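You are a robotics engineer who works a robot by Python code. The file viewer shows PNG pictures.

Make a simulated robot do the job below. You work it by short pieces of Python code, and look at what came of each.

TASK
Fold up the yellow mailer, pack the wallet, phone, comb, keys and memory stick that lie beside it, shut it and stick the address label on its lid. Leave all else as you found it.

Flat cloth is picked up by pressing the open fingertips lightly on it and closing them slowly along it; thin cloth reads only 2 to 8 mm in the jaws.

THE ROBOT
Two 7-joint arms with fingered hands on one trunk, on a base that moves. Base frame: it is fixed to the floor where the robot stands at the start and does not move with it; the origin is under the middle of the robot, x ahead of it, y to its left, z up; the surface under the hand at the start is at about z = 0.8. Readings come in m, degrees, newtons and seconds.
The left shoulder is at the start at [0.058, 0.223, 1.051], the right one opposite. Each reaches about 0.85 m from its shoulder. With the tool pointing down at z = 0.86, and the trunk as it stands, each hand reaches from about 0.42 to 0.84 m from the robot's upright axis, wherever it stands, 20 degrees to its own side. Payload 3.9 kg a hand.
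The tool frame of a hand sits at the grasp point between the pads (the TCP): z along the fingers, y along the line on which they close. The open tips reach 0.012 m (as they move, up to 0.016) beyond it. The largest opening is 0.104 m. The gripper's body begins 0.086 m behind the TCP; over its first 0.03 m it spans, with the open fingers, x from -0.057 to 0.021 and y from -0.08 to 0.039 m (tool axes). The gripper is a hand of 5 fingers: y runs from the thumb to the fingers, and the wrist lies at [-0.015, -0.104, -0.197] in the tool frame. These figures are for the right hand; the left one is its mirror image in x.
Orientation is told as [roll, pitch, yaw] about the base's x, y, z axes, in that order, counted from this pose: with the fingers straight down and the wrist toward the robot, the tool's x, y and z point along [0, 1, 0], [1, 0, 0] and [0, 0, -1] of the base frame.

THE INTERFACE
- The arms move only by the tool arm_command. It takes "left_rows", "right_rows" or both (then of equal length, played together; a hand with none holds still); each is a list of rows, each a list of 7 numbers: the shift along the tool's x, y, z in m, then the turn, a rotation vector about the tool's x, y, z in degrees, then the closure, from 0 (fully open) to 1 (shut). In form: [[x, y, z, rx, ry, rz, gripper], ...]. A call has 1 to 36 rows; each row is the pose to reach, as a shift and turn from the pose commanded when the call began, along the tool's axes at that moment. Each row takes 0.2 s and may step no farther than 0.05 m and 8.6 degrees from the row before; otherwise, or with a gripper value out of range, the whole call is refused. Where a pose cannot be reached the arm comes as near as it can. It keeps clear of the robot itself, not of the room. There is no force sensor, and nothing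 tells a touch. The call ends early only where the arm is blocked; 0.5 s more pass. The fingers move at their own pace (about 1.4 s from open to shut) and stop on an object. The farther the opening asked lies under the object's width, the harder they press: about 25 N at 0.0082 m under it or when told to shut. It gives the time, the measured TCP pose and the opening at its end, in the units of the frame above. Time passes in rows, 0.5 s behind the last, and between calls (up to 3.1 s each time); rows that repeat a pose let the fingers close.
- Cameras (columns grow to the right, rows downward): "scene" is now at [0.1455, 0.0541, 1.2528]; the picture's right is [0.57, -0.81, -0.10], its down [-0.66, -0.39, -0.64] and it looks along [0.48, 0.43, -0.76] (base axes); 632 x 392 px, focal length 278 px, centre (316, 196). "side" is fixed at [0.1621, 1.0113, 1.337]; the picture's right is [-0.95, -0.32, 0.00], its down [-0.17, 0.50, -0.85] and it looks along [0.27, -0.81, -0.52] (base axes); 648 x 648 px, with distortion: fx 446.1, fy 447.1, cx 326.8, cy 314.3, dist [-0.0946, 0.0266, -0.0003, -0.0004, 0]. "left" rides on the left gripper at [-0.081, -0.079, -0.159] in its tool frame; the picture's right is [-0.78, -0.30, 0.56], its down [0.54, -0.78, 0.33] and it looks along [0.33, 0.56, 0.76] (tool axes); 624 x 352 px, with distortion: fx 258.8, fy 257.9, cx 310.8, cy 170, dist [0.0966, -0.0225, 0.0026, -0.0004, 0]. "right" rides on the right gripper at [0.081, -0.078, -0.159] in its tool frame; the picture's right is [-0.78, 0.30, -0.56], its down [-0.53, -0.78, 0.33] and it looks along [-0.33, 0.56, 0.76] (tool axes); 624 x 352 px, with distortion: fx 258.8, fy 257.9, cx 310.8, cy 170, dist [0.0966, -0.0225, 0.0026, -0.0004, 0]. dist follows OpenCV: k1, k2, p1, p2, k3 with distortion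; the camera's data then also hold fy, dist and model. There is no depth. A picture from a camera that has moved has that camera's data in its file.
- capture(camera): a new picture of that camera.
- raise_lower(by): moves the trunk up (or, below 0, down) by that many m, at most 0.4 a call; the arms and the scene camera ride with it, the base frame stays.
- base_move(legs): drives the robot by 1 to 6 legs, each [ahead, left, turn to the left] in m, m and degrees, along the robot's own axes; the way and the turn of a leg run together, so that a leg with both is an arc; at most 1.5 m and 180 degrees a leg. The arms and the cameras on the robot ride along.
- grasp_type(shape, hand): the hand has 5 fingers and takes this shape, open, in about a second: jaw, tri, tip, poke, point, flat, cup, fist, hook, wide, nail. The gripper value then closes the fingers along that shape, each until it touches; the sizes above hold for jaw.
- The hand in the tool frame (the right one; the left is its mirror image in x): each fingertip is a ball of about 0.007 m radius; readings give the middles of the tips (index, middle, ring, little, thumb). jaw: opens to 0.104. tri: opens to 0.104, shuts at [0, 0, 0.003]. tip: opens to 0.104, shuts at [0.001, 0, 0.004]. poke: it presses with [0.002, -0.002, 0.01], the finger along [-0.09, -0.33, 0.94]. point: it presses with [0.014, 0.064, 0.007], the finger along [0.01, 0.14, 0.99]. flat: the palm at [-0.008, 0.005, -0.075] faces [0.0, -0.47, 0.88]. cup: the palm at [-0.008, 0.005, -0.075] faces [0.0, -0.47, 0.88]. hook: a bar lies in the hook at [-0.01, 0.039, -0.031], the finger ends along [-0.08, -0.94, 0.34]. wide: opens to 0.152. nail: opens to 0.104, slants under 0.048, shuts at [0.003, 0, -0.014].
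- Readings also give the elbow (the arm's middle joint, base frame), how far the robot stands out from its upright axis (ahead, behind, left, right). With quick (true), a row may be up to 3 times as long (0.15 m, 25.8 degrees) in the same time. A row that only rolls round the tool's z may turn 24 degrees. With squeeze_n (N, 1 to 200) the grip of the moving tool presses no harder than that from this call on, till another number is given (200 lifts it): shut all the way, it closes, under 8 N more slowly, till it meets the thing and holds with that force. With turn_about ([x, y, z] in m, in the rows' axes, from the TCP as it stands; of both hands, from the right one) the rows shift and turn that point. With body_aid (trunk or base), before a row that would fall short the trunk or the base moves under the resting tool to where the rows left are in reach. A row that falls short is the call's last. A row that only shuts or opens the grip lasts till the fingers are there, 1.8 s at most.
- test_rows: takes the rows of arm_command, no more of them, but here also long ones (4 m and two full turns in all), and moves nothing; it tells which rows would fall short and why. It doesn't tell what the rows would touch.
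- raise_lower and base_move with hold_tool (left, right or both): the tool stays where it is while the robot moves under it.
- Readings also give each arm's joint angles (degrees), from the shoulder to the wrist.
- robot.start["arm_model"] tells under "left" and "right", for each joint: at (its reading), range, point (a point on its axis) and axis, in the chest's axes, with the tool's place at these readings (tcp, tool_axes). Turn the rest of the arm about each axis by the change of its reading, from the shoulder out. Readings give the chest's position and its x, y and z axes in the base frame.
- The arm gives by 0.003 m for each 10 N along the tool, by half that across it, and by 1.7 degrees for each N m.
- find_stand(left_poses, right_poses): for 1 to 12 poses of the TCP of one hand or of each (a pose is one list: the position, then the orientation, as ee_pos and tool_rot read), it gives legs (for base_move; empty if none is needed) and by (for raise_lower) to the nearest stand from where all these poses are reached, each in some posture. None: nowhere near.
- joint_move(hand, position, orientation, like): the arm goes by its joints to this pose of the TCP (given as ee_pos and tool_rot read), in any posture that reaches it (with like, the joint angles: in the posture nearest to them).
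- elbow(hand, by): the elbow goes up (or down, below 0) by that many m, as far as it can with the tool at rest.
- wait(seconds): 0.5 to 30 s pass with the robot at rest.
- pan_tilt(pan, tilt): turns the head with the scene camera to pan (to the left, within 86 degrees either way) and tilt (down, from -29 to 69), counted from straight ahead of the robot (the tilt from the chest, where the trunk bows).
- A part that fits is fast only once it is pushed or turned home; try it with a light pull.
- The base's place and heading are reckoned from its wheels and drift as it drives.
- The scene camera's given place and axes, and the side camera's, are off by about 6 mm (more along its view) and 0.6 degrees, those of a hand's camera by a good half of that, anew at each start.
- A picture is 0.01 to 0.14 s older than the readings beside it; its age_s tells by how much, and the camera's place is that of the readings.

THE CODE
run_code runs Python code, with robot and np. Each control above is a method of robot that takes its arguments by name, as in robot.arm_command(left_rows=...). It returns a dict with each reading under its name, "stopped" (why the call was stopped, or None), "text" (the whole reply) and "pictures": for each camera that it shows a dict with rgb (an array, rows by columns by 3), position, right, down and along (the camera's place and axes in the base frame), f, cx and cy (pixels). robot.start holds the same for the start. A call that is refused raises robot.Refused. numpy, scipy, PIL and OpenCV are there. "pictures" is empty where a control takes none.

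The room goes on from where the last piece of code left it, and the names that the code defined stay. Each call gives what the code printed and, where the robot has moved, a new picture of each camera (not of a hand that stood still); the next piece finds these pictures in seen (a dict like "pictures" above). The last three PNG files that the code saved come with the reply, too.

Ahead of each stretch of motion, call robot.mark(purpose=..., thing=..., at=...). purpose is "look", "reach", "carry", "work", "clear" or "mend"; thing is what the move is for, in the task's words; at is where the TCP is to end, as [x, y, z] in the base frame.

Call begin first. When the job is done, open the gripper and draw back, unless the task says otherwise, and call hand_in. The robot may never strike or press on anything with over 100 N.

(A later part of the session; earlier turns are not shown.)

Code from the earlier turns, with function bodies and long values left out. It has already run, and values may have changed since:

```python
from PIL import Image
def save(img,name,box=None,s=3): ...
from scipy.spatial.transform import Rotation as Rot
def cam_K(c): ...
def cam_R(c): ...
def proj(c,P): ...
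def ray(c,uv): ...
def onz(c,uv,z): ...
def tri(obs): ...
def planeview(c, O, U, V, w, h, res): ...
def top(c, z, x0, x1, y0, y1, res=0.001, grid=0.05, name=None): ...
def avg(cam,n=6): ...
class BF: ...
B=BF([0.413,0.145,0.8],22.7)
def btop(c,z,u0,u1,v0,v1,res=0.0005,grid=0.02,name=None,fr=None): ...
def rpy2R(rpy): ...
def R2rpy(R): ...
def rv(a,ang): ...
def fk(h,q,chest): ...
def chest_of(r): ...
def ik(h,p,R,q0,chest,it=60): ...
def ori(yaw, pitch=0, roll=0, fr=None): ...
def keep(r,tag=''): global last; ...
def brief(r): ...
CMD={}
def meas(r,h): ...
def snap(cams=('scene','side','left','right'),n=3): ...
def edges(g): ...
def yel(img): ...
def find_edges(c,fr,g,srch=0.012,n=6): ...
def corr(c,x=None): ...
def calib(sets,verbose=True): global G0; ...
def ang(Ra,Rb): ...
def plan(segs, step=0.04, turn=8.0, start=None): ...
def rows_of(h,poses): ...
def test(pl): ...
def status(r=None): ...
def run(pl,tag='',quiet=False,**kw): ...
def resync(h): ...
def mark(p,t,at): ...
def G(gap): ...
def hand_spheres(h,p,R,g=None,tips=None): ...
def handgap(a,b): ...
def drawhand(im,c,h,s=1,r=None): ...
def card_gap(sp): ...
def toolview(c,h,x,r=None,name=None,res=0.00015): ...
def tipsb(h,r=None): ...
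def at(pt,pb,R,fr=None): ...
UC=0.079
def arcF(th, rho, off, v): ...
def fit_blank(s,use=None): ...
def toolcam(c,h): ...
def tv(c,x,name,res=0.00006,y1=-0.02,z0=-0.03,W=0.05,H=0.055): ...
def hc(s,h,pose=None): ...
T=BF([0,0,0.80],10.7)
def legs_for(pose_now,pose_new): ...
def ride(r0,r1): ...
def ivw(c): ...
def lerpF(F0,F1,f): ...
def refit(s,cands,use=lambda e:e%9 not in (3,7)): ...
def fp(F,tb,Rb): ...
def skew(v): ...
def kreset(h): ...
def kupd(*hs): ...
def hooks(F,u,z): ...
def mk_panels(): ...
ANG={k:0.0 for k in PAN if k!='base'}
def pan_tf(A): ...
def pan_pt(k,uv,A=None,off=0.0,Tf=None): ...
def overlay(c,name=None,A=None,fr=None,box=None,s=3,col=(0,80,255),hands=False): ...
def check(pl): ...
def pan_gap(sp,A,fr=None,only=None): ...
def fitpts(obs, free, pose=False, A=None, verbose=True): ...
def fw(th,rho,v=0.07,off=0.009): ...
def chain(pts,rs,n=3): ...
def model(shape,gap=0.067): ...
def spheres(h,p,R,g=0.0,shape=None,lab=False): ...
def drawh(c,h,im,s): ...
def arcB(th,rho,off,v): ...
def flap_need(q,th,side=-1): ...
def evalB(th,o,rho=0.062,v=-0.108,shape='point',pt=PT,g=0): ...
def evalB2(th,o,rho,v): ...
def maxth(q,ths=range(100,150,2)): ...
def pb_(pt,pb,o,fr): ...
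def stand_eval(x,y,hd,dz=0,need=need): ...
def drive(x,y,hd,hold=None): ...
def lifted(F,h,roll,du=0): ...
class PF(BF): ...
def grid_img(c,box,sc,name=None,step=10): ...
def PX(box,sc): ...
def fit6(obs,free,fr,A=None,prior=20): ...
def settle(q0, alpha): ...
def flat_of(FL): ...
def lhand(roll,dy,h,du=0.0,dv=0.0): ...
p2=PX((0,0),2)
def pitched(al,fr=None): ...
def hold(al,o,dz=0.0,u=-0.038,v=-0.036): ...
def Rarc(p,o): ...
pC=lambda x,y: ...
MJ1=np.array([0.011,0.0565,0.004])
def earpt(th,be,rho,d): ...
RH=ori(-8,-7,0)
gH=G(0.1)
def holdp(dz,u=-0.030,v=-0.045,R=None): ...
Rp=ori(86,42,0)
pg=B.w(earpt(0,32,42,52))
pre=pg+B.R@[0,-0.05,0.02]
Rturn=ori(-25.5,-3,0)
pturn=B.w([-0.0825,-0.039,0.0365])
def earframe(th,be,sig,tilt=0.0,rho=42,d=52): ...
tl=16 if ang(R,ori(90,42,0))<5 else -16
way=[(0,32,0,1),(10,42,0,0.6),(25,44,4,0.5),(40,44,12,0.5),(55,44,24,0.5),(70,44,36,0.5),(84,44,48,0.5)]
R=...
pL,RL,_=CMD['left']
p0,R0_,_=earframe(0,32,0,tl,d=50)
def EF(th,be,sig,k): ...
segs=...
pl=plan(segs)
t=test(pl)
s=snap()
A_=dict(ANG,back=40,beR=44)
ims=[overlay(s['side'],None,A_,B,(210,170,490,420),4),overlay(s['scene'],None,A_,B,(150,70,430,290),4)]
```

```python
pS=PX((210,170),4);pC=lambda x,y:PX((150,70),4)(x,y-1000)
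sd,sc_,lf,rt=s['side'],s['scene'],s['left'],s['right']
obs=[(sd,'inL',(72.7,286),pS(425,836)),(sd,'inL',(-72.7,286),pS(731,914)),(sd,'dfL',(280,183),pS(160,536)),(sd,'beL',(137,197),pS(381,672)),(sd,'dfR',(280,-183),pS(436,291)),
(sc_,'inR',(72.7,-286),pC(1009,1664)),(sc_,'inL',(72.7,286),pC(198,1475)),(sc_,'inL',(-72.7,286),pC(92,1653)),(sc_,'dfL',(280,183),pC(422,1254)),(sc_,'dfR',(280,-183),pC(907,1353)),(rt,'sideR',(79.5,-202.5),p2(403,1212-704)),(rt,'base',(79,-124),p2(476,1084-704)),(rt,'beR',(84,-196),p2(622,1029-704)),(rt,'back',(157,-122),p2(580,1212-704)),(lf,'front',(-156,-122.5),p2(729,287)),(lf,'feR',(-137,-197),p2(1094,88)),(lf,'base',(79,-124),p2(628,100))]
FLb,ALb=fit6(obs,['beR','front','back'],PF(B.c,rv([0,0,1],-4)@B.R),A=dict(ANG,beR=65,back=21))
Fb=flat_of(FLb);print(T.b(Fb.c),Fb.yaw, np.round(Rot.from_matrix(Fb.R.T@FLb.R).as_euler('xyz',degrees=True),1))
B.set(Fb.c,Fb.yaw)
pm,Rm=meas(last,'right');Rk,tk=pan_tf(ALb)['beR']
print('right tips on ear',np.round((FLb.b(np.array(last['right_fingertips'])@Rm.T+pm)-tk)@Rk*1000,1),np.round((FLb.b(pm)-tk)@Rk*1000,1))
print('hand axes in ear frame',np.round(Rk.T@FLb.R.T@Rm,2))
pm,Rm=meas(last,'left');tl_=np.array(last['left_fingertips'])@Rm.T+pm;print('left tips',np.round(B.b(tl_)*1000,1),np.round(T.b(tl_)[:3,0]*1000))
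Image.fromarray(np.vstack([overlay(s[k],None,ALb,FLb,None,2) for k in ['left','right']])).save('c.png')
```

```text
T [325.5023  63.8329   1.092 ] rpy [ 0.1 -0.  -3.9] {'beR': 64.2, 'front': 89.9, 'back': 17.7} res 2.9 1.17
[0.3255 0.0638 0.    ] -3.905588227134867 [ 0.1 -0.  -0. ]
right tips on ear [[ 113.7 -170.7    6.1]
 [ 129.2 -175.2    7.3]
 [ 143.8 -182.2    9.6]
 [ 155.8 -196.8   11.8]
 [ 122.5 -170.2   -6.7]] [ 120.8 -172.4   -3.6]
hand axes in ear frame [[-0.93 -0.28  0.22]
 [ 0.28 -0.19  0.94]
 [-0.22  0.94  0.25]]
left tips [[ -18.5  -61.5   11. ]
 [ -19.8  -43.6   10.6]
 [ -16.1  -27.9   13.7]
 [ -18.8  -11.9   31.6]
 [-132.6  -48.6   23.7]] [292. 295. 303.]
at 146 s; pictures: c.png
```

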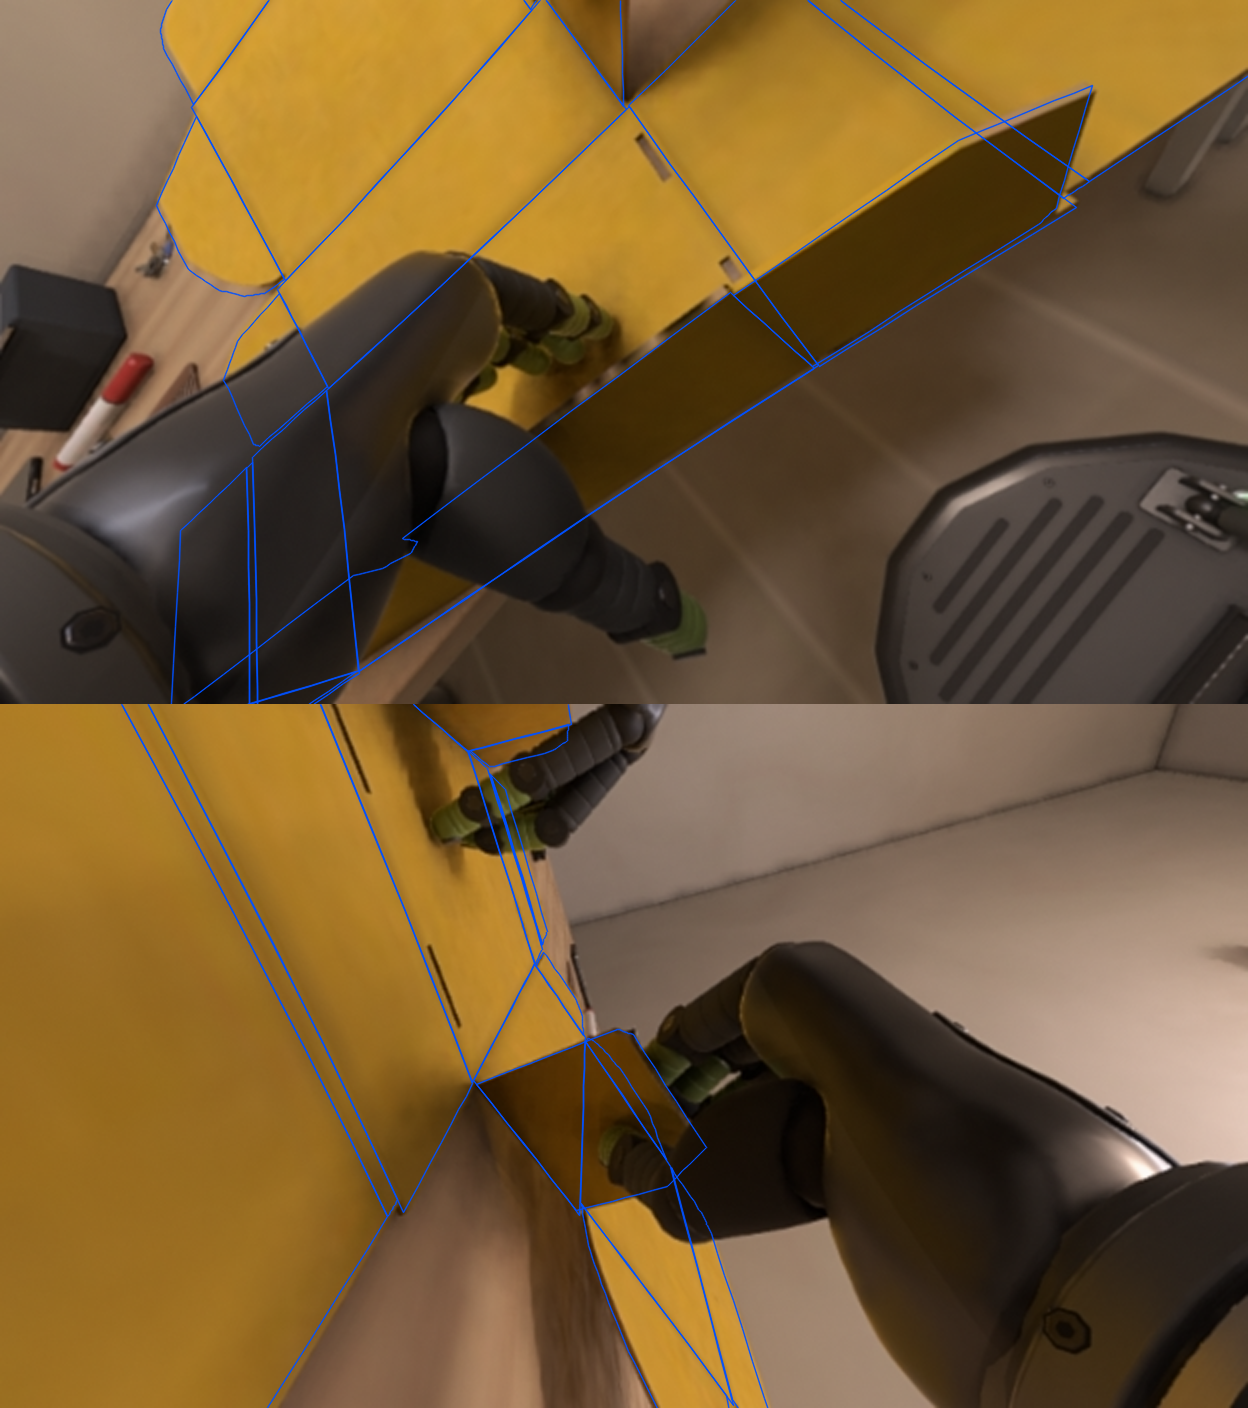

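```python
def EF2(th,sig,be=64,tilt=12):
    p,R,A=earframe(th,be,sig,tilt,rho=42,d=50.4);return (p-R[:,1]*0.003,R,1.0),A
x,A=EF2(17.7,-13);print(B.R.T@(x[0]-meas(last,'right')[0])*1000,ang(x[1],CMD['right'][1]))
pL,RL,_=CMD['left']
segs=[dict(left=(pL+[0,0,-0.006],RL,gH),n=1)]
for th,sig in ((30,-3),(45,7),(60,19),(76,33)):
    x,A=EF2(th,sig);q,lab=spheres('right',*x,lab=True);lab=np.array(lab)
    g=pan_gap(q,A,only=['dfR','sideR','inR','feR','base'])
    print(th,np.round(B.b(x[0])*1000),'low %.0f'%((q[:,2]-q[:,3]).min()*1000-800.5),{k:(v[0],str(lab[v[1]])) for k,v in g.items()})
    segs.append(dict(right=x,n=2))
pl=plan(segs);t=test(pl);check(pl);assert 'short' not in t['text']
mark('work','back wall of the yellow mailer',pl['right'][-1][0])
run(pl)
s=snap()
A_=dict(ANG,back=76,beR=64)
ims=[overlay(s['side'],None,A_,B,(210,150,490,420),4),overlay(s['scene'],None,A_,B,(150,70,430,300),4)]
Image.fromarray(np.vstack(ims)).save('a.png')
Image.fromarray(np.vstack([overlay(s[k],None,A_,B,None,2) for k in ['left','right']])).save('c.png')
print(last['left_fingertips'],last['right_fingertips'])
```

```text
[-0.1981  0.9158  0.0265] 29.984166943148075
30 [  93. -147.   60.] low 48 {'base': (50, 'index'), 'feR': (86, 'cam'), 'dfR': (41, 'fing'), 'sideR': (48, 'index'), 'inR': (69, 'thumb')}
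45 [  77. -147.   62.] low 50 {'base': (50, 'index'), 'feR': (83, 'cam'), 'dfR': (37, 'fing'), 'sideR': (48, 'index'), 'inR': (70, 'thumb')}
60 [  62. -147.   60.] low 46 {'base': (47, 'index'), 'feR': (76, 'index'), 'dfR': (32, 'fing'), 'sideR': (45, 'index'), 'inR': (69, 'thumb')}
76 [  46. -147.   53.] low 38 {'base': (40, 'index'), 'feR': (53, 'index'), 'dfR': (28, 'fing'), 'sideR': (37, 'index'), 'inR': (65, 'thumb')}
TEST 11 every row is in reach
left fingertips at the last pose, as now bent (base frame): [[0.285, 0.065, 0.799], [0.285, 0.082, 0.798], [0.289, 0.098, 0.801], [0.288, 0.114, 0.819], [0.172, 0.085, 0.813]]
right fingertips at the last pose, as now bent (base frame): [[0.34, -0.016, 0.846], [0.351, -0.015, 0.858], [0.36, -0.012, 0.872], [0.363, -0.01, 0.891], [0.345, -0.029, 0.852]]
min hand gap 0.052 at row 10
t 148.6 rows 11
  left box [-73.8 -52.9  18.2] err mm [ 0.7 -1.8 10.3] rot err 2.5 gap 0.0974 q [15.9, 18.6, -58.2, 116.9, 4.3, -82.2, 37.3]
  right box [  46.9 -143.6   56. ] err mm [0.8 3.4 3.4] rot err 0.6 gap 0.0055 q [-3.5, 34.9, -27.2, 123.0, 29.8, -46.7, -61.4]
[[-0.0063, 0.0571, 0.0033], [0.011, 0.0576, 0.0031], [0.0274, 0.0574, 0.0007], [0.0425, 0.0529, -0.017], [0.0, -0.0582, 0.0015]] [[0.0071, 0.0088, 0.0035], [-0.0111, 0.0084, 0.0019], [-0.0272, 0.0078, -0.0009], [-0.0429, 0.0077, -0.0123], [0.0003, -0.0053, 0.0008]]
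at 149 s; pictures: scene, right, side, a.png, c.png
```

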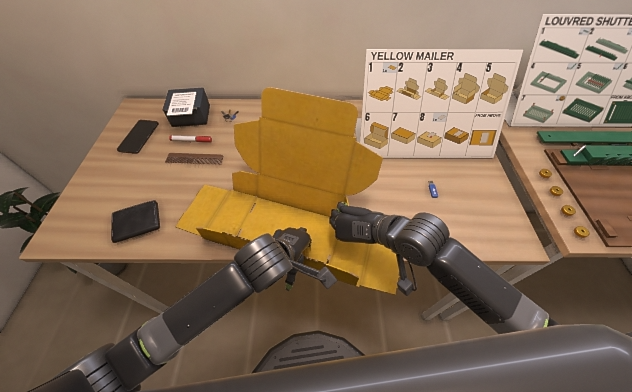

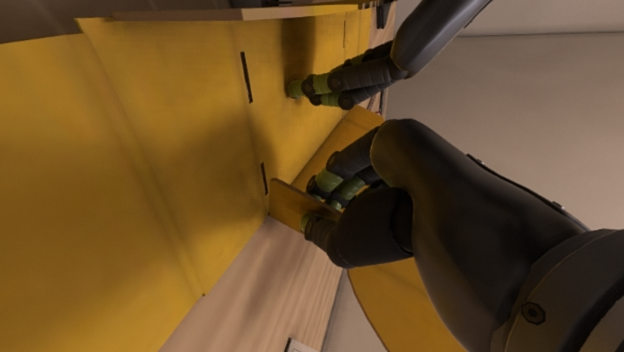

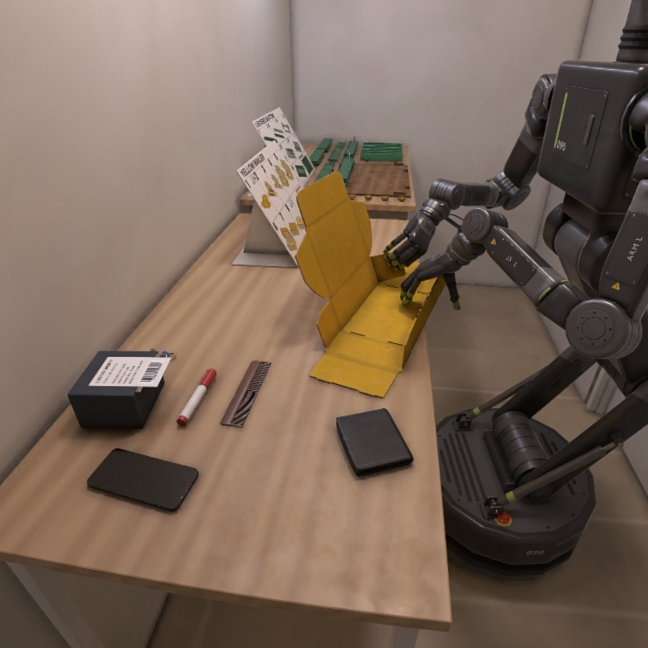

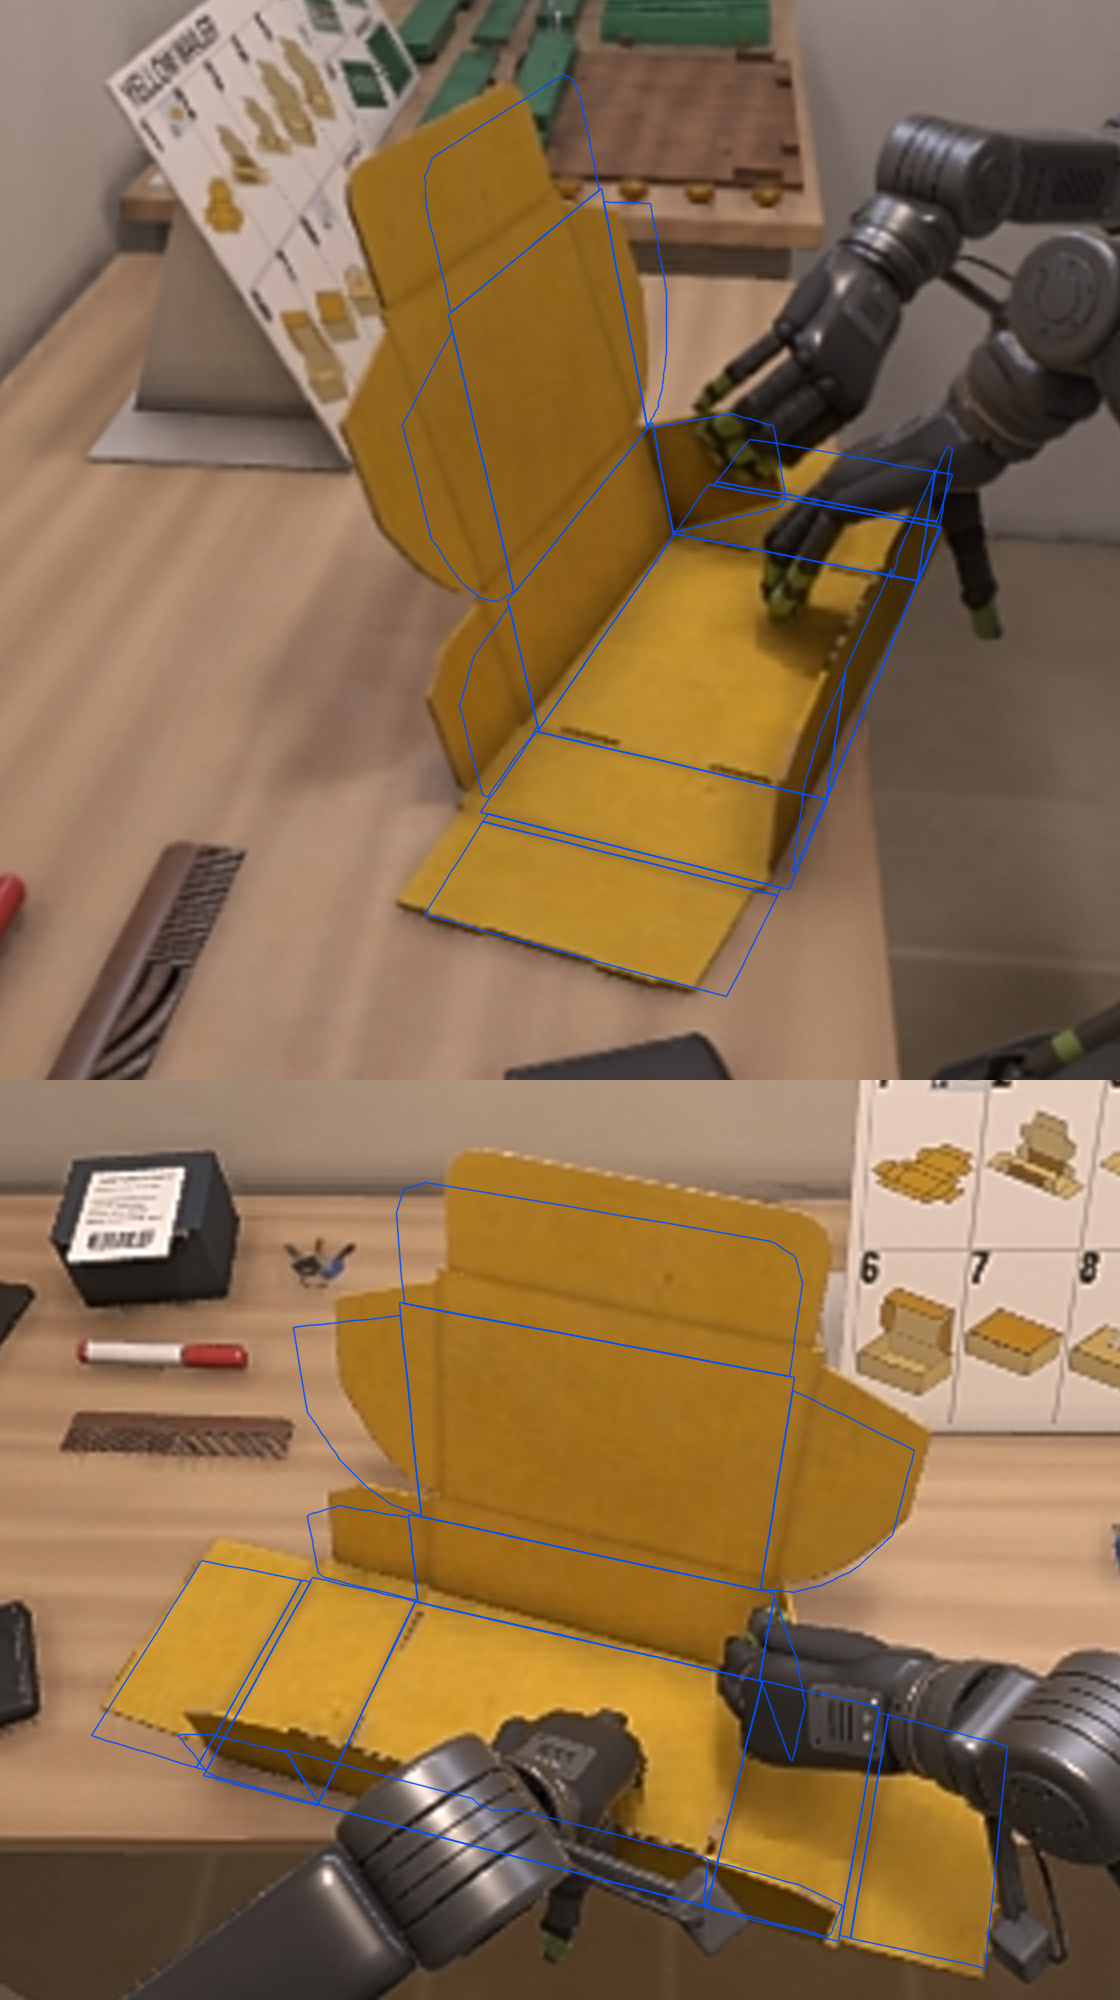

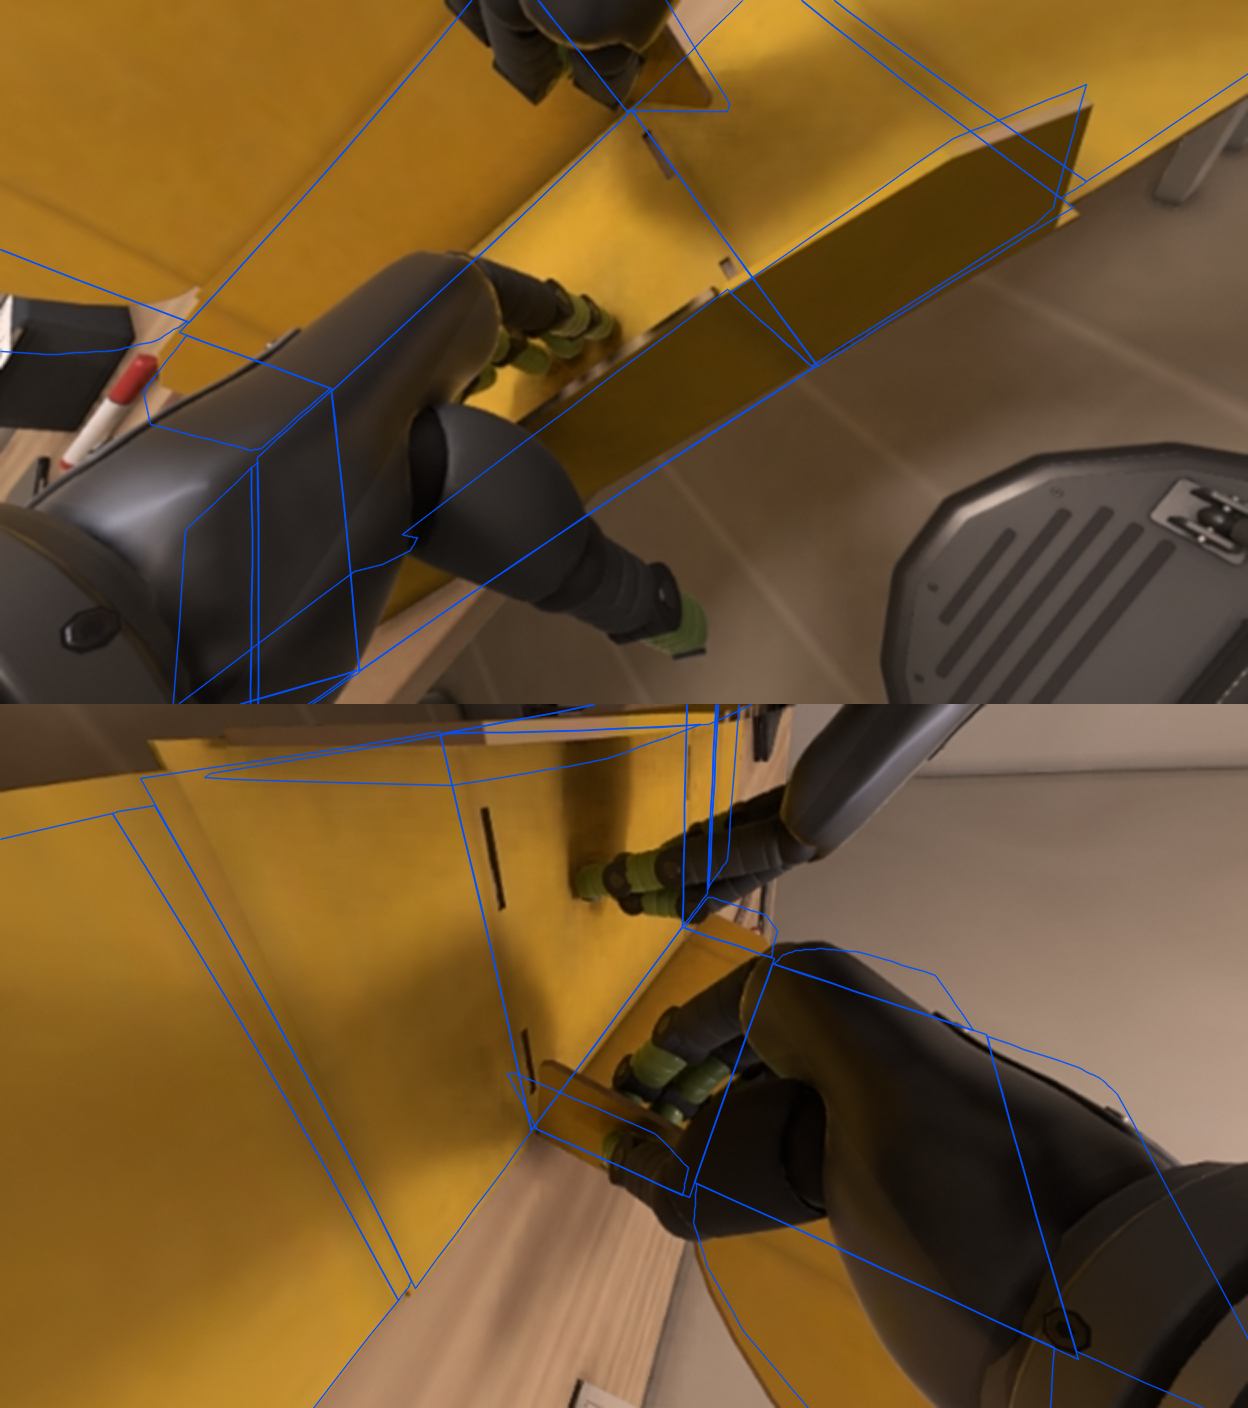

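```python
pS=PX((210,150),4);pC=lambda x,y:PX((150,70),4)(x,y-1080)
sd,sc_,lf,rt=s['side'],s['scene'],s['left'],s['right']
obs=[(sd,'inL',(72.7,286),pS(398,902)),(sd,'inL',(-72.7,286),pS(695,990)),(sd,'dfL',(280,183),pS(343,425)),(sd,'beL',(137,197),pS(427,696)),(sd,'dfR',(280,-183),pS(610,211)),
(sc_,'inL',(72.7,286),pC(218,1541)),(sc_,'inL',(-72.7,286),pC(101,1708)),(sc_,'dfL',(280,183),pC(335,1299)),(sc_,'dfR',(280,-183),pC(932,1432)),(sc_,'beL',(137,197),pC(328,1494)),(rt,'sideR',(79.5,-202.5),p2(410,1296-704)),(rt,'sideR',(-79.5,-202.5),p2(149,740-704)),(rt,'beR',(84,-196),p2(547,1062-704)),(lf,'front',(-156,-122.5),p2(717,289)),(lf,'feR',(-137,-197),p2(1090,106)),(lf,'beR',(84,-196),p2(712,104))]
FLc,ALc=fit6(obs,['beR','front','back','lid'],PF(B.c,rv([0,0,1],-2.5)@B.R),A=dict(ANG,beR=70,back=70))
Fc=flat_of(FLc);print(T.b(Fc.c),Fc.yaw, np.round(Rot.from_matrix(Fc.R.T@FLc.R).as_euler('xyz',degrees=True),1))
B.set(Fc.c,Fc.yaw)
pm,Rm=meas(last,'right');Rk,tk=pan_tf(ALc)['beR']
print('right tips on ear',np.round((FLc.b(np.array(last['right_fingertips'])@Rm.T+pm)-tk)@Rk*1000,1),np.round((FLc.b(pm)-tk)@Rk*1000,1))
pm,Rm=meas(last,'left');tl_=np.array(last['left_fingertips'])@Rm.T+pm;print('left tips',np.round(B.b(tl_)*1000,1),np.round(T.b(tl_)[:3,0]*1000))
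qL=spheres('left',pm,Rm,gH)
print(pan_gap(qL,ALc,only=['front']),[ (t,min(v[0] for v in pan_gap(qL,dict(ANG,back=t),only=['back','lid','tuck']).values())) for t in (115,120,125,130)])
```

```text
T [328.8678  62.1557   1.4696] rpy [-0.3 -0.3 -6.4] {'beR': 69.7, 'front': 89.9, 'back': 68.9, 'lid': -2.2} res 5.6 1.29
[0.3289 0.0622 0.    ] -6.424373962493283 [-0.3 -0.3  0. ]
right tips on ear [[ 108.6 -171.6    6.4]
 [ 125.6 -165.2    8.3]
 [ 141.3 -160.7    9.9]
 [ 160.1 -164.1   12.8]
 [ 118.  -171.7   -6.4]] [ 117.8 -172.1   -1.1]
left tips [[ -18.5  -62.4   10.4]
 [ -17.8  -45.1   10.6]
 [ -17.6  -28.7   13. ]
 [ -20.6  -13.5   31. ]
 [-133.2  -54.9   21.3]] [293. 299. 304.]
{'front': (11, 91)} [(115, 55), (120, 43), (125, 25), (130, 0)]
at 149 s; pictures: none, as the robot has not moved
```

```python
def oriw(yaw,pitch,lean,fr=None):
    fr=fr or B;return fr.R@rv([0,1,0],lean)@fr.R.T@ori(yaw,pitch,0,fr=fr)
def JI(gap,h='right'): return np.array([0.006 if h=='right' else -0.006,0.007+0.5*gap,0.003])
def JT(gap): return np.array([0,-0.008-0.5*gap,0.002])
def KP_(th,rho,v,o,gap,off=0.009):
    R=oriw(*o);return (at(JI(gap),arcB(th,rho,off,v),R),R,G(gap))
def rep(x,A,h='right',only=('back','lid','dfR','beR','sideR','inR','feR')):
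    q,lab=spheres(h,*x,lab=True);g=pan_gap(q,A,only=list(only));i=np.argmin(q[:,2]-q[:,3])
    return 'low %.0f %s | '%((q[i,2]-q[i,3])*1000-800.5,lab[i])+' '.join('%s %d%s'%(k,v[0],lab[v[1]][:2]) for k,v in g.items())
def thumb_be(x,th):
    gap=0.104*(1-x[2]);t=B.b(x[0]+x[1]@JT(gap))*1000;Rk,tk=pan_tf(dict(ANG,back=th))['back'];l=(t-tk*1000)@Rk;d=np.hypot(l[1]+122,l[2]);
    return 'thumb %s rho %.0f d %.0f ang %.0f'%(np.round(t),l[0]-79,d,np.degrees(np.arctan2(l[2]-0.75,-l[1]-122)))
K=[(51,39,KP_(51,0.062,-0.215,(92,35,35),0.02,0.016)),(51,39,KP_(51,0.062,-0.16,(92,35,35),0.02,0.016)),(51,39,KP_(51,0.062,-0.102,(92,35,35),0.02,0.014)),(68,39,KP_(68,0.063,-0.102,(88,28,22),0.055)),(86,39,KP_(86,0.064,-0.104,(78,22,10),0.104)),
   (86,39,KP_(86,0.064,-0.106,(66,20,16),0.104)),(86,39,KP_(86,0.064,-0.106,(54,19,20),0.104)),(87,39,KP_(87,0.064,-0.106,(54,24,18),0.07)),(88,10,KP_(88,0.064,-0.106,(74,26,8),0.064)),(89,-15,KP_(89,0.064,-0.106,(95,26,2),0.06)),(89,-36,KP_(89,0.064,-0.106,(116,26,0),0.056))]
for th,be,x in K: print(th,be,rep(x,dict(ANG,back=th,beR=be)),thumb_be(x,th))
print('card',[round(card_gap(spheres('right',*x)),3) for _,_,x in K])
```

```text
51 39 low 11 thumb | back 86in lid 96in feR 200th beR 63in dfR 43in sideR 55th inR 45th thumb [ 125. -244.   19.] rho 43 d 124 ang -11
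51 39 low 11 thumb | back 33in lid 42in feR 195th beR 28in dfR 4in sideR 40th inR 47th thumb [ 125. -189.   19.] rho 43 d 71 ang -20
51 39 low 12 thumb | back 4in lid 0in feR 194th beR 14in dfR -2in sideR 39th inR 75th thumb [ 124. -131.   20.] rho 43 d 23 ang -68
68 39 low 16 thumb | back 0in lid -2in feR 173th beR 11in dfR -4in sideR 24th inR 47th thumb [ 103. -164.   25.] rho 31 d 44 ang -17
86 39 low 16 thumb | back 1in lid 0in feR 139th beR 7in dfR -9pa sideR 16th inR 14th thumb [  68. -214.   24.] rho 22 d 93 ang 8
86 39 low 28 thumb | back 1in lid 1in feR 114th beR 7in dfR -14pa sideR 28th inR 27th thumb [  43. -211.   37.] rho 34 d 97 ang 23
86 39 low 41 thumb | back 1in lid 0in feR 92th beR 8in dfR -11pa sideR 40th inR 40th thumb [  22. -201.   50.] rho 45 d 100 ang 38
87 39 low 36 thumb | back 1in lid 2in feR 111th beR -8th dfR -14pa sideR 35th inR 48th thumb [  42. -173.   45.] rho 42 d 65 ang 38
88 10 low 24 thumb | back 1in lid 0in feR 132ca beR -9th dfR -14pa sideR 23th inR 37th thumb [  72. -176.   33.] rho 32 d 55 ang 9
89 -15 low 24 thumb | back 1in lid 0in feR 161in beR -7th dfR 0in sideR 28th inR 44th thumb [ 100. -173.   32.] rho 32 d 55 ang -22
89 -36 low 26 thumb | back 1in lid 1in feR 161in beR -2th dfR 1in sideR 45th inR 66th thumb [ 123. -161.   34.] rho 34 d 58 ang -48
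card [0.123, 0.112, 0.104, 0.141, 0.169, 0.172, 0.178, 0.181, 0.174, 0.173, 0.159]
at 149 s; pictures: none, as the robot has not moved
```

```python
def wallpt(th,rho,n,v):
    t=np.radians(th);return np.array([UC+rho*np.cos(t)-n*np.sin(t),v,0.0008+rho*np.sin(t)+n*np.cos(t)])
def two(pi,pt,lean,h='right'):
    # hand pose from index tip and thumb tip (box frame); lean = turn about the line between them
    D=np.linalg.norm(pi-pt);gap=float(np.clip(np.sqrt(max(D*D-0.006**2,1e-6))-0.015,0,0.104));a=JI(gap,h)-JT(gap);a/=np.linalg.norm(a);b=(pi-pt)/D
    z0=np.array([0,0,-1.0]);z0-=b*(z0@b);z0/=np.linalg.norm(z0);z0=rv(b,lean)@z0
    zt=np.array([0,0,1.0]);zt-=a*(zt@a);zt/=np.linalg.norm(zt)
    R=B.R@np.c_[b,z0,np.cross(b,z0)]@np.c_[a,zt,np.cross(a,zt)].T
    return (B.w(pi)-R@JI(gap,h),R,G(gap))
def dance(th,a,d,rt,lean,ri=0.066,vi=-0.107):
    a=np.radians(a);return two(wallpt(th,ri,-0.009,vi),wallpt(th,rt,d*np.sin(a),-0.122-d*np.cos(a)),lean)
for th,be,a,d,rt in [(85,39,15,0.092,0.022),(85,39,35,0.094,0.022),(85,39,52,0.092,0.022),(86,39,52,0.066,0.024),(87,20,28,0.064,0.024),(88,0,8,0.064,0.024),(88,-20,-12,0.064,0.024),(89,-38,-30,0.064,0.024),(108,-15,-7,0.064,0.028),(129,-12,-4,0.064,0.03)]:
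    for lean in (0,12,24):
        x=dance(th,a,d,rt,lean);print(th,be,lean,'gap %.3f'%(0.104*(1-x[2])),rep(x,dict(ANG,back=th,beR=be),only=('back','lid','dfR','beR','feR')),'card %.2f'%card_gap(spheres('right',*x)))
```

```text
85 39 0 gap 0.102 low 16 thumb | back -2in lid -4in feR 117ca beR 4in dfR -11pa card 0.18
85 39 12 gap 0.102 low 16 thumb | back 0in lid 0in feR 128th beR 5in dfR -13pa card 0.17
85 39 24 gap 0.102 low 16 thumb | back 1in lid 3in feR 128th beR 7in dfR 4in card 0.16
85 39 0 gap 0.104 low 19 thumb | back -3in lid -7in feR 93th beR 5in dfR -9fi card 0.19
85 39 12 gap 0.104 low 19 thumb | back -1in lid -2in feR 98th beR 4in dfR -11fi card 0.18
85 39 24 gap 0.104 low 19 thumb | back 1in lid 1in feR 98th beR 5in dfR -12pa card 0.17
85 39 0 gap 0.102 low 21 thumb | back -3in lid -8in feR 73th beR 5in dfR -9fi card 0.19
85 39 12 gap 0.102 low 21 thumb | back -1in lid -4in feR 77th beR 4in dfR -9in card 0.19
85 39 24 gap 0.102 low 21 thumb | back 0in lid 0in feR 79th beR 4in dfR -9fi card 0.18
86 39 0 gap 0.077 low 20 thumb | back -3in lid -8in feR 78fl beR 6th dfR -10fi card 0.20
86 39 12 gap 0.077 low 20 thumb | back -1in lid -3in feR 90th beR 1th dfR -9fi card 0.19
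86 39 24 gap 0.077 low 20 thumb | back 1in lid 1in feR 97th beR -4th dfR -9in card 0.18
87 20 0 gap 0.076 low 18 thumb | back -2in lid -5in feR 88ca beR 0th dfR -11pa card 0.19
87 20 12 gap 0.076 low 18 thumb | back 0in lid 0in feR 115ca beR -4th dfR -10in card 0.18
87 20 24 gap 0.076 low 18 thumb | back 1in lid 3in feR 120th beR -8th dfR -5pa card 0.17
88 0 0 gap 0.076 low 16 thumb | back 0in lid -3in feR 113ca beR 0th dfR -11pa card 0.18
88 0 12 gap 0.076 low 16 thumb | back 1in lid 2in feR 141th beR -3th dfR -3pa card 0.17
88 0 24 gap 0.076 low 16 thumb | back 1in lid 4in feR 141th beR -7th dfR 5in card 0.17
88 -20 0 gap 0.073 low 16 thumb | back 0in lid 0in feR 149ca beR 0th dfR -3in card 0.17
88 -20 12 gap 0.073 low 16 thumb | back 1in lid 3in feR 162in beR -1th dfR 4in card 0.17
88 -20 24 gap 0.073 low 16 thumb | back 1in lid 5in feR 162in beR -6th dfR 5in card 0.16
89 -38 0 gap 0.070 low 16 thumb | back 1in lid 2in feR 161in beR 0th dfR 2in card 0.17
89 -38 12 gap 0.070 low 16 thumb | back 1in lid 4in feR 161in beR 0th dfR 5in card 0.15
89 -38 24 gap 0.070 low 16 thumb | back 1in lid 5in feR 161in beR -4th dfR 6in card 0.11
108 -15 0 gap 0.072 low 21 thumb | back 1in lid 4in feR 139in beR -6th dfR 5in card 0.19
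108 -15 12 gap 0.072 low 21 thumb | back 1in lid 6in feR 139in beR -8th dfR 7in card 0.19
108 -15 24 gap 0.072 low 21 thumb | back 1in lid 7in feR 139in beR -9th dfR 9in card 0.17
129 -12 0 gap 0.072 low 18 thumb | back 1in lid 7in feR 117in beR -9th dfR 8in card 0.21
129 -12 12 gap 0.072 low 18 thumb | back 1in lid 7in feR 117in beR -7th dfR 9in card 0.21
129 -12 24 gap 0.072 low 18 thumb | back 1in lid 7in feR 117in beR -8th dfR 9in card 0.17
at 149 s; pictures: none, as the robot has not moved
```

```python
def EF3(th,sig,be=69,g=1.0,back=0.0):
    p,R,A=earframe(th,be,sig,tiltc,rho=38.8,d=50.1);return (p-R[:,1]*0.001-R[:,2]*back,R,g)
best=min(((ang(earframe(68.9,69.7,sg,tt)[1],CMD['right'][1]),sg,tt) for sg in range(15,45) for tt in range(-25,26)));print(best)
_,sg0,tiltc=best
print(B.R.T@(EF3(68.9,sg0,69.7)[0]-CMD['right'][0])*1000)
K1=KP_(51,0.064,-0.225,(92,35,35),0.02,0.016)
mid=(B.w([0.075,-0.235,0.075]),oriw(96,33,5),G(0.03))
segs=[dict(right=EF3(87,sg0+14),n=3),dict(right=EF3(68,sg0,62,G(0.02)),n=2),dict(right=EF3(60,sg0-4,55,G(0.04),0.012),n=2),dict(right=EF3(58,sg0-6,50,G(0.04),0.055),n=2),dict(right=mid),dict(right=K1)]
pl=plan(segs);t=test(pl);check(pl)
for x in pl['right'][5:]: print(np.round(B.b(x[0])*1000),rep(x,dict(ANG,back=51,beR=39),only=('back','dfR','beR','feR')))
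for x in pl['right'][:3]: print(rep(x,dict(ANG,back=87,beR=69),only=('base','feR','dfR')))
```

```text
(np.float64(7.068066331643062), 26, 7)
[0.5904 3.8294 1.2336]
TEST 20 every row is in reach
right fingertips at the last pose, as now bent (base frame): [[0.413, -0.12, 0.837], [0.428, -0.124, 0.827], [0.442, -0.126, 0.82], [0.46, -0.134, 0.818], [0.414, -0.134, 0.828]]
min hand gap 0.040 at row 2
[  55. -152.   58.] low 45 thumb | back 51fi feR 71in beR -6th dfR 58fi
[  57. -157.   63.] low 48 thumb | back 56fi feR 79in beR -5th dfR 60fi
[  49. -170.   78.] low 62 thumb | back 75fi feR 81in beR 6th dfR 75fi
[  40. -183.   93.] low 76 thumb | back 95fi feR 83in beR 25th dfR 90th
[  45. -190.   90.] low 71 thumb | back 90fi feR 92in beR 28th dfR 83fi
[  50. -198.   88.] low 68 thumb | back 86fi feR 102in beR 29fi dfR 75fi
[  55. -205.   85.] low 64 thumb | back 83fi feR 112in beR 21fi dfR 68fi
[  60. -213.   83.] low 61 thumb | back 82fi feR 122in beR 16fi dfR 60fi
[  65. -220.   80.] low 57 thumb | back 83fi feR 129in beR 15fi dfR 54fi
[  70. -228.   78.] low 55 thumb | back 86fi feR 136in beR 19fi dfR 51fi
[  75. -235.   75.] low 52 thumb | back 90fi feR 143in beR 26fi dfR 51fi
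[  89. -236.   64.] low 42 thumb | back 87fi feR 157in beR 30in dfR 40fi
[ 104. -238.   53.] low 32 thumb | back 89fi feR 173in beR 39in dfR 40fi
[ 118. -239.   42.] low 22 thumb | back 92fi feR 189in beR 53in dfR 46fi
[ 133. -240.   31.] low 12 thumb | back 96in feR 204th beR 69in dfR 51in
low 35 index | base 35in feR 48in dfR 15fi
low 31 index | base 32in feR 42in dfR 20fi
low 28 index | base 28in feR 35in dfR 25fi
at 149 s; pictures: scene, side
```

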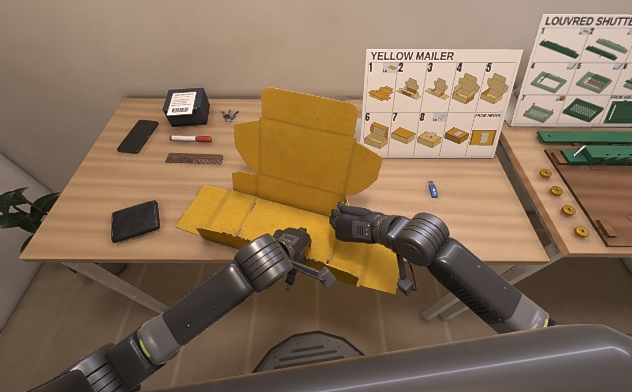

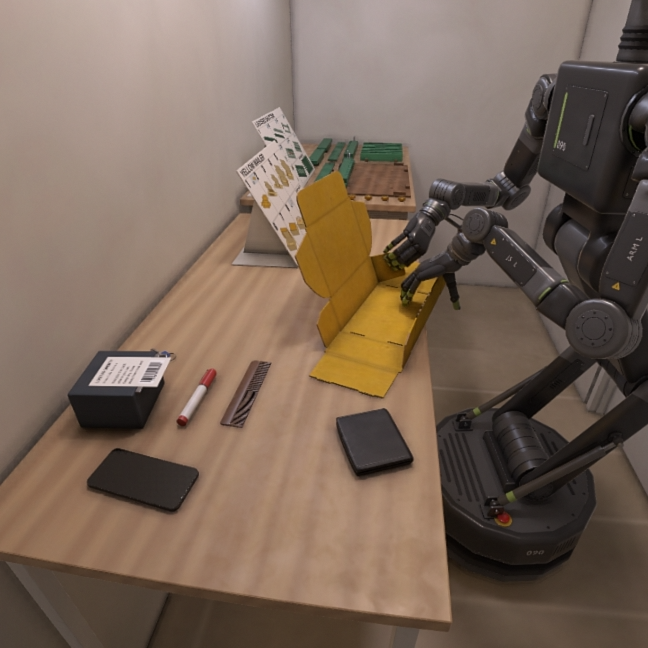

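```python
assert 'short' not in t['text']
mark('work','back wall of the yellow mailer',pl['right'][2][0])
run(pl)
s=snap()
A_=dict(ANG,back=51,beR=39)
ims=[overlay(s['side'],None,A_,B,(210,150,490,420),4),overlay(s['scene'],None,A_,B,(150,70,430,300),4)]
Image.fromarray(np.vstack(ims)).save('a.png')
Image.fromarray(np.vstack([overlay(s[k],None,A_,B,None,2) for k in ['left','right']])).save('c.png')
```

```text
t 153.0 rows 20
  left box [-72.7 -53.9  18.9] err mm [ 3.1 -0.2 11. ] rot err 2.6 gap 0.1011 q [15.9, 18.6, -58.2, 116.9, 4.2, -82.0, 37.3]
  right box [ 132.9 -239.1   30.9] err mm [-0.   1.4  0.2] rot err 0.5 gap 0.0212 q [25.7, 42.4, -35.0, 53.3, 135.5, -76.6, -75.0]
at 153 s; pictures: scene, right, left, side, a.png, c.png
```

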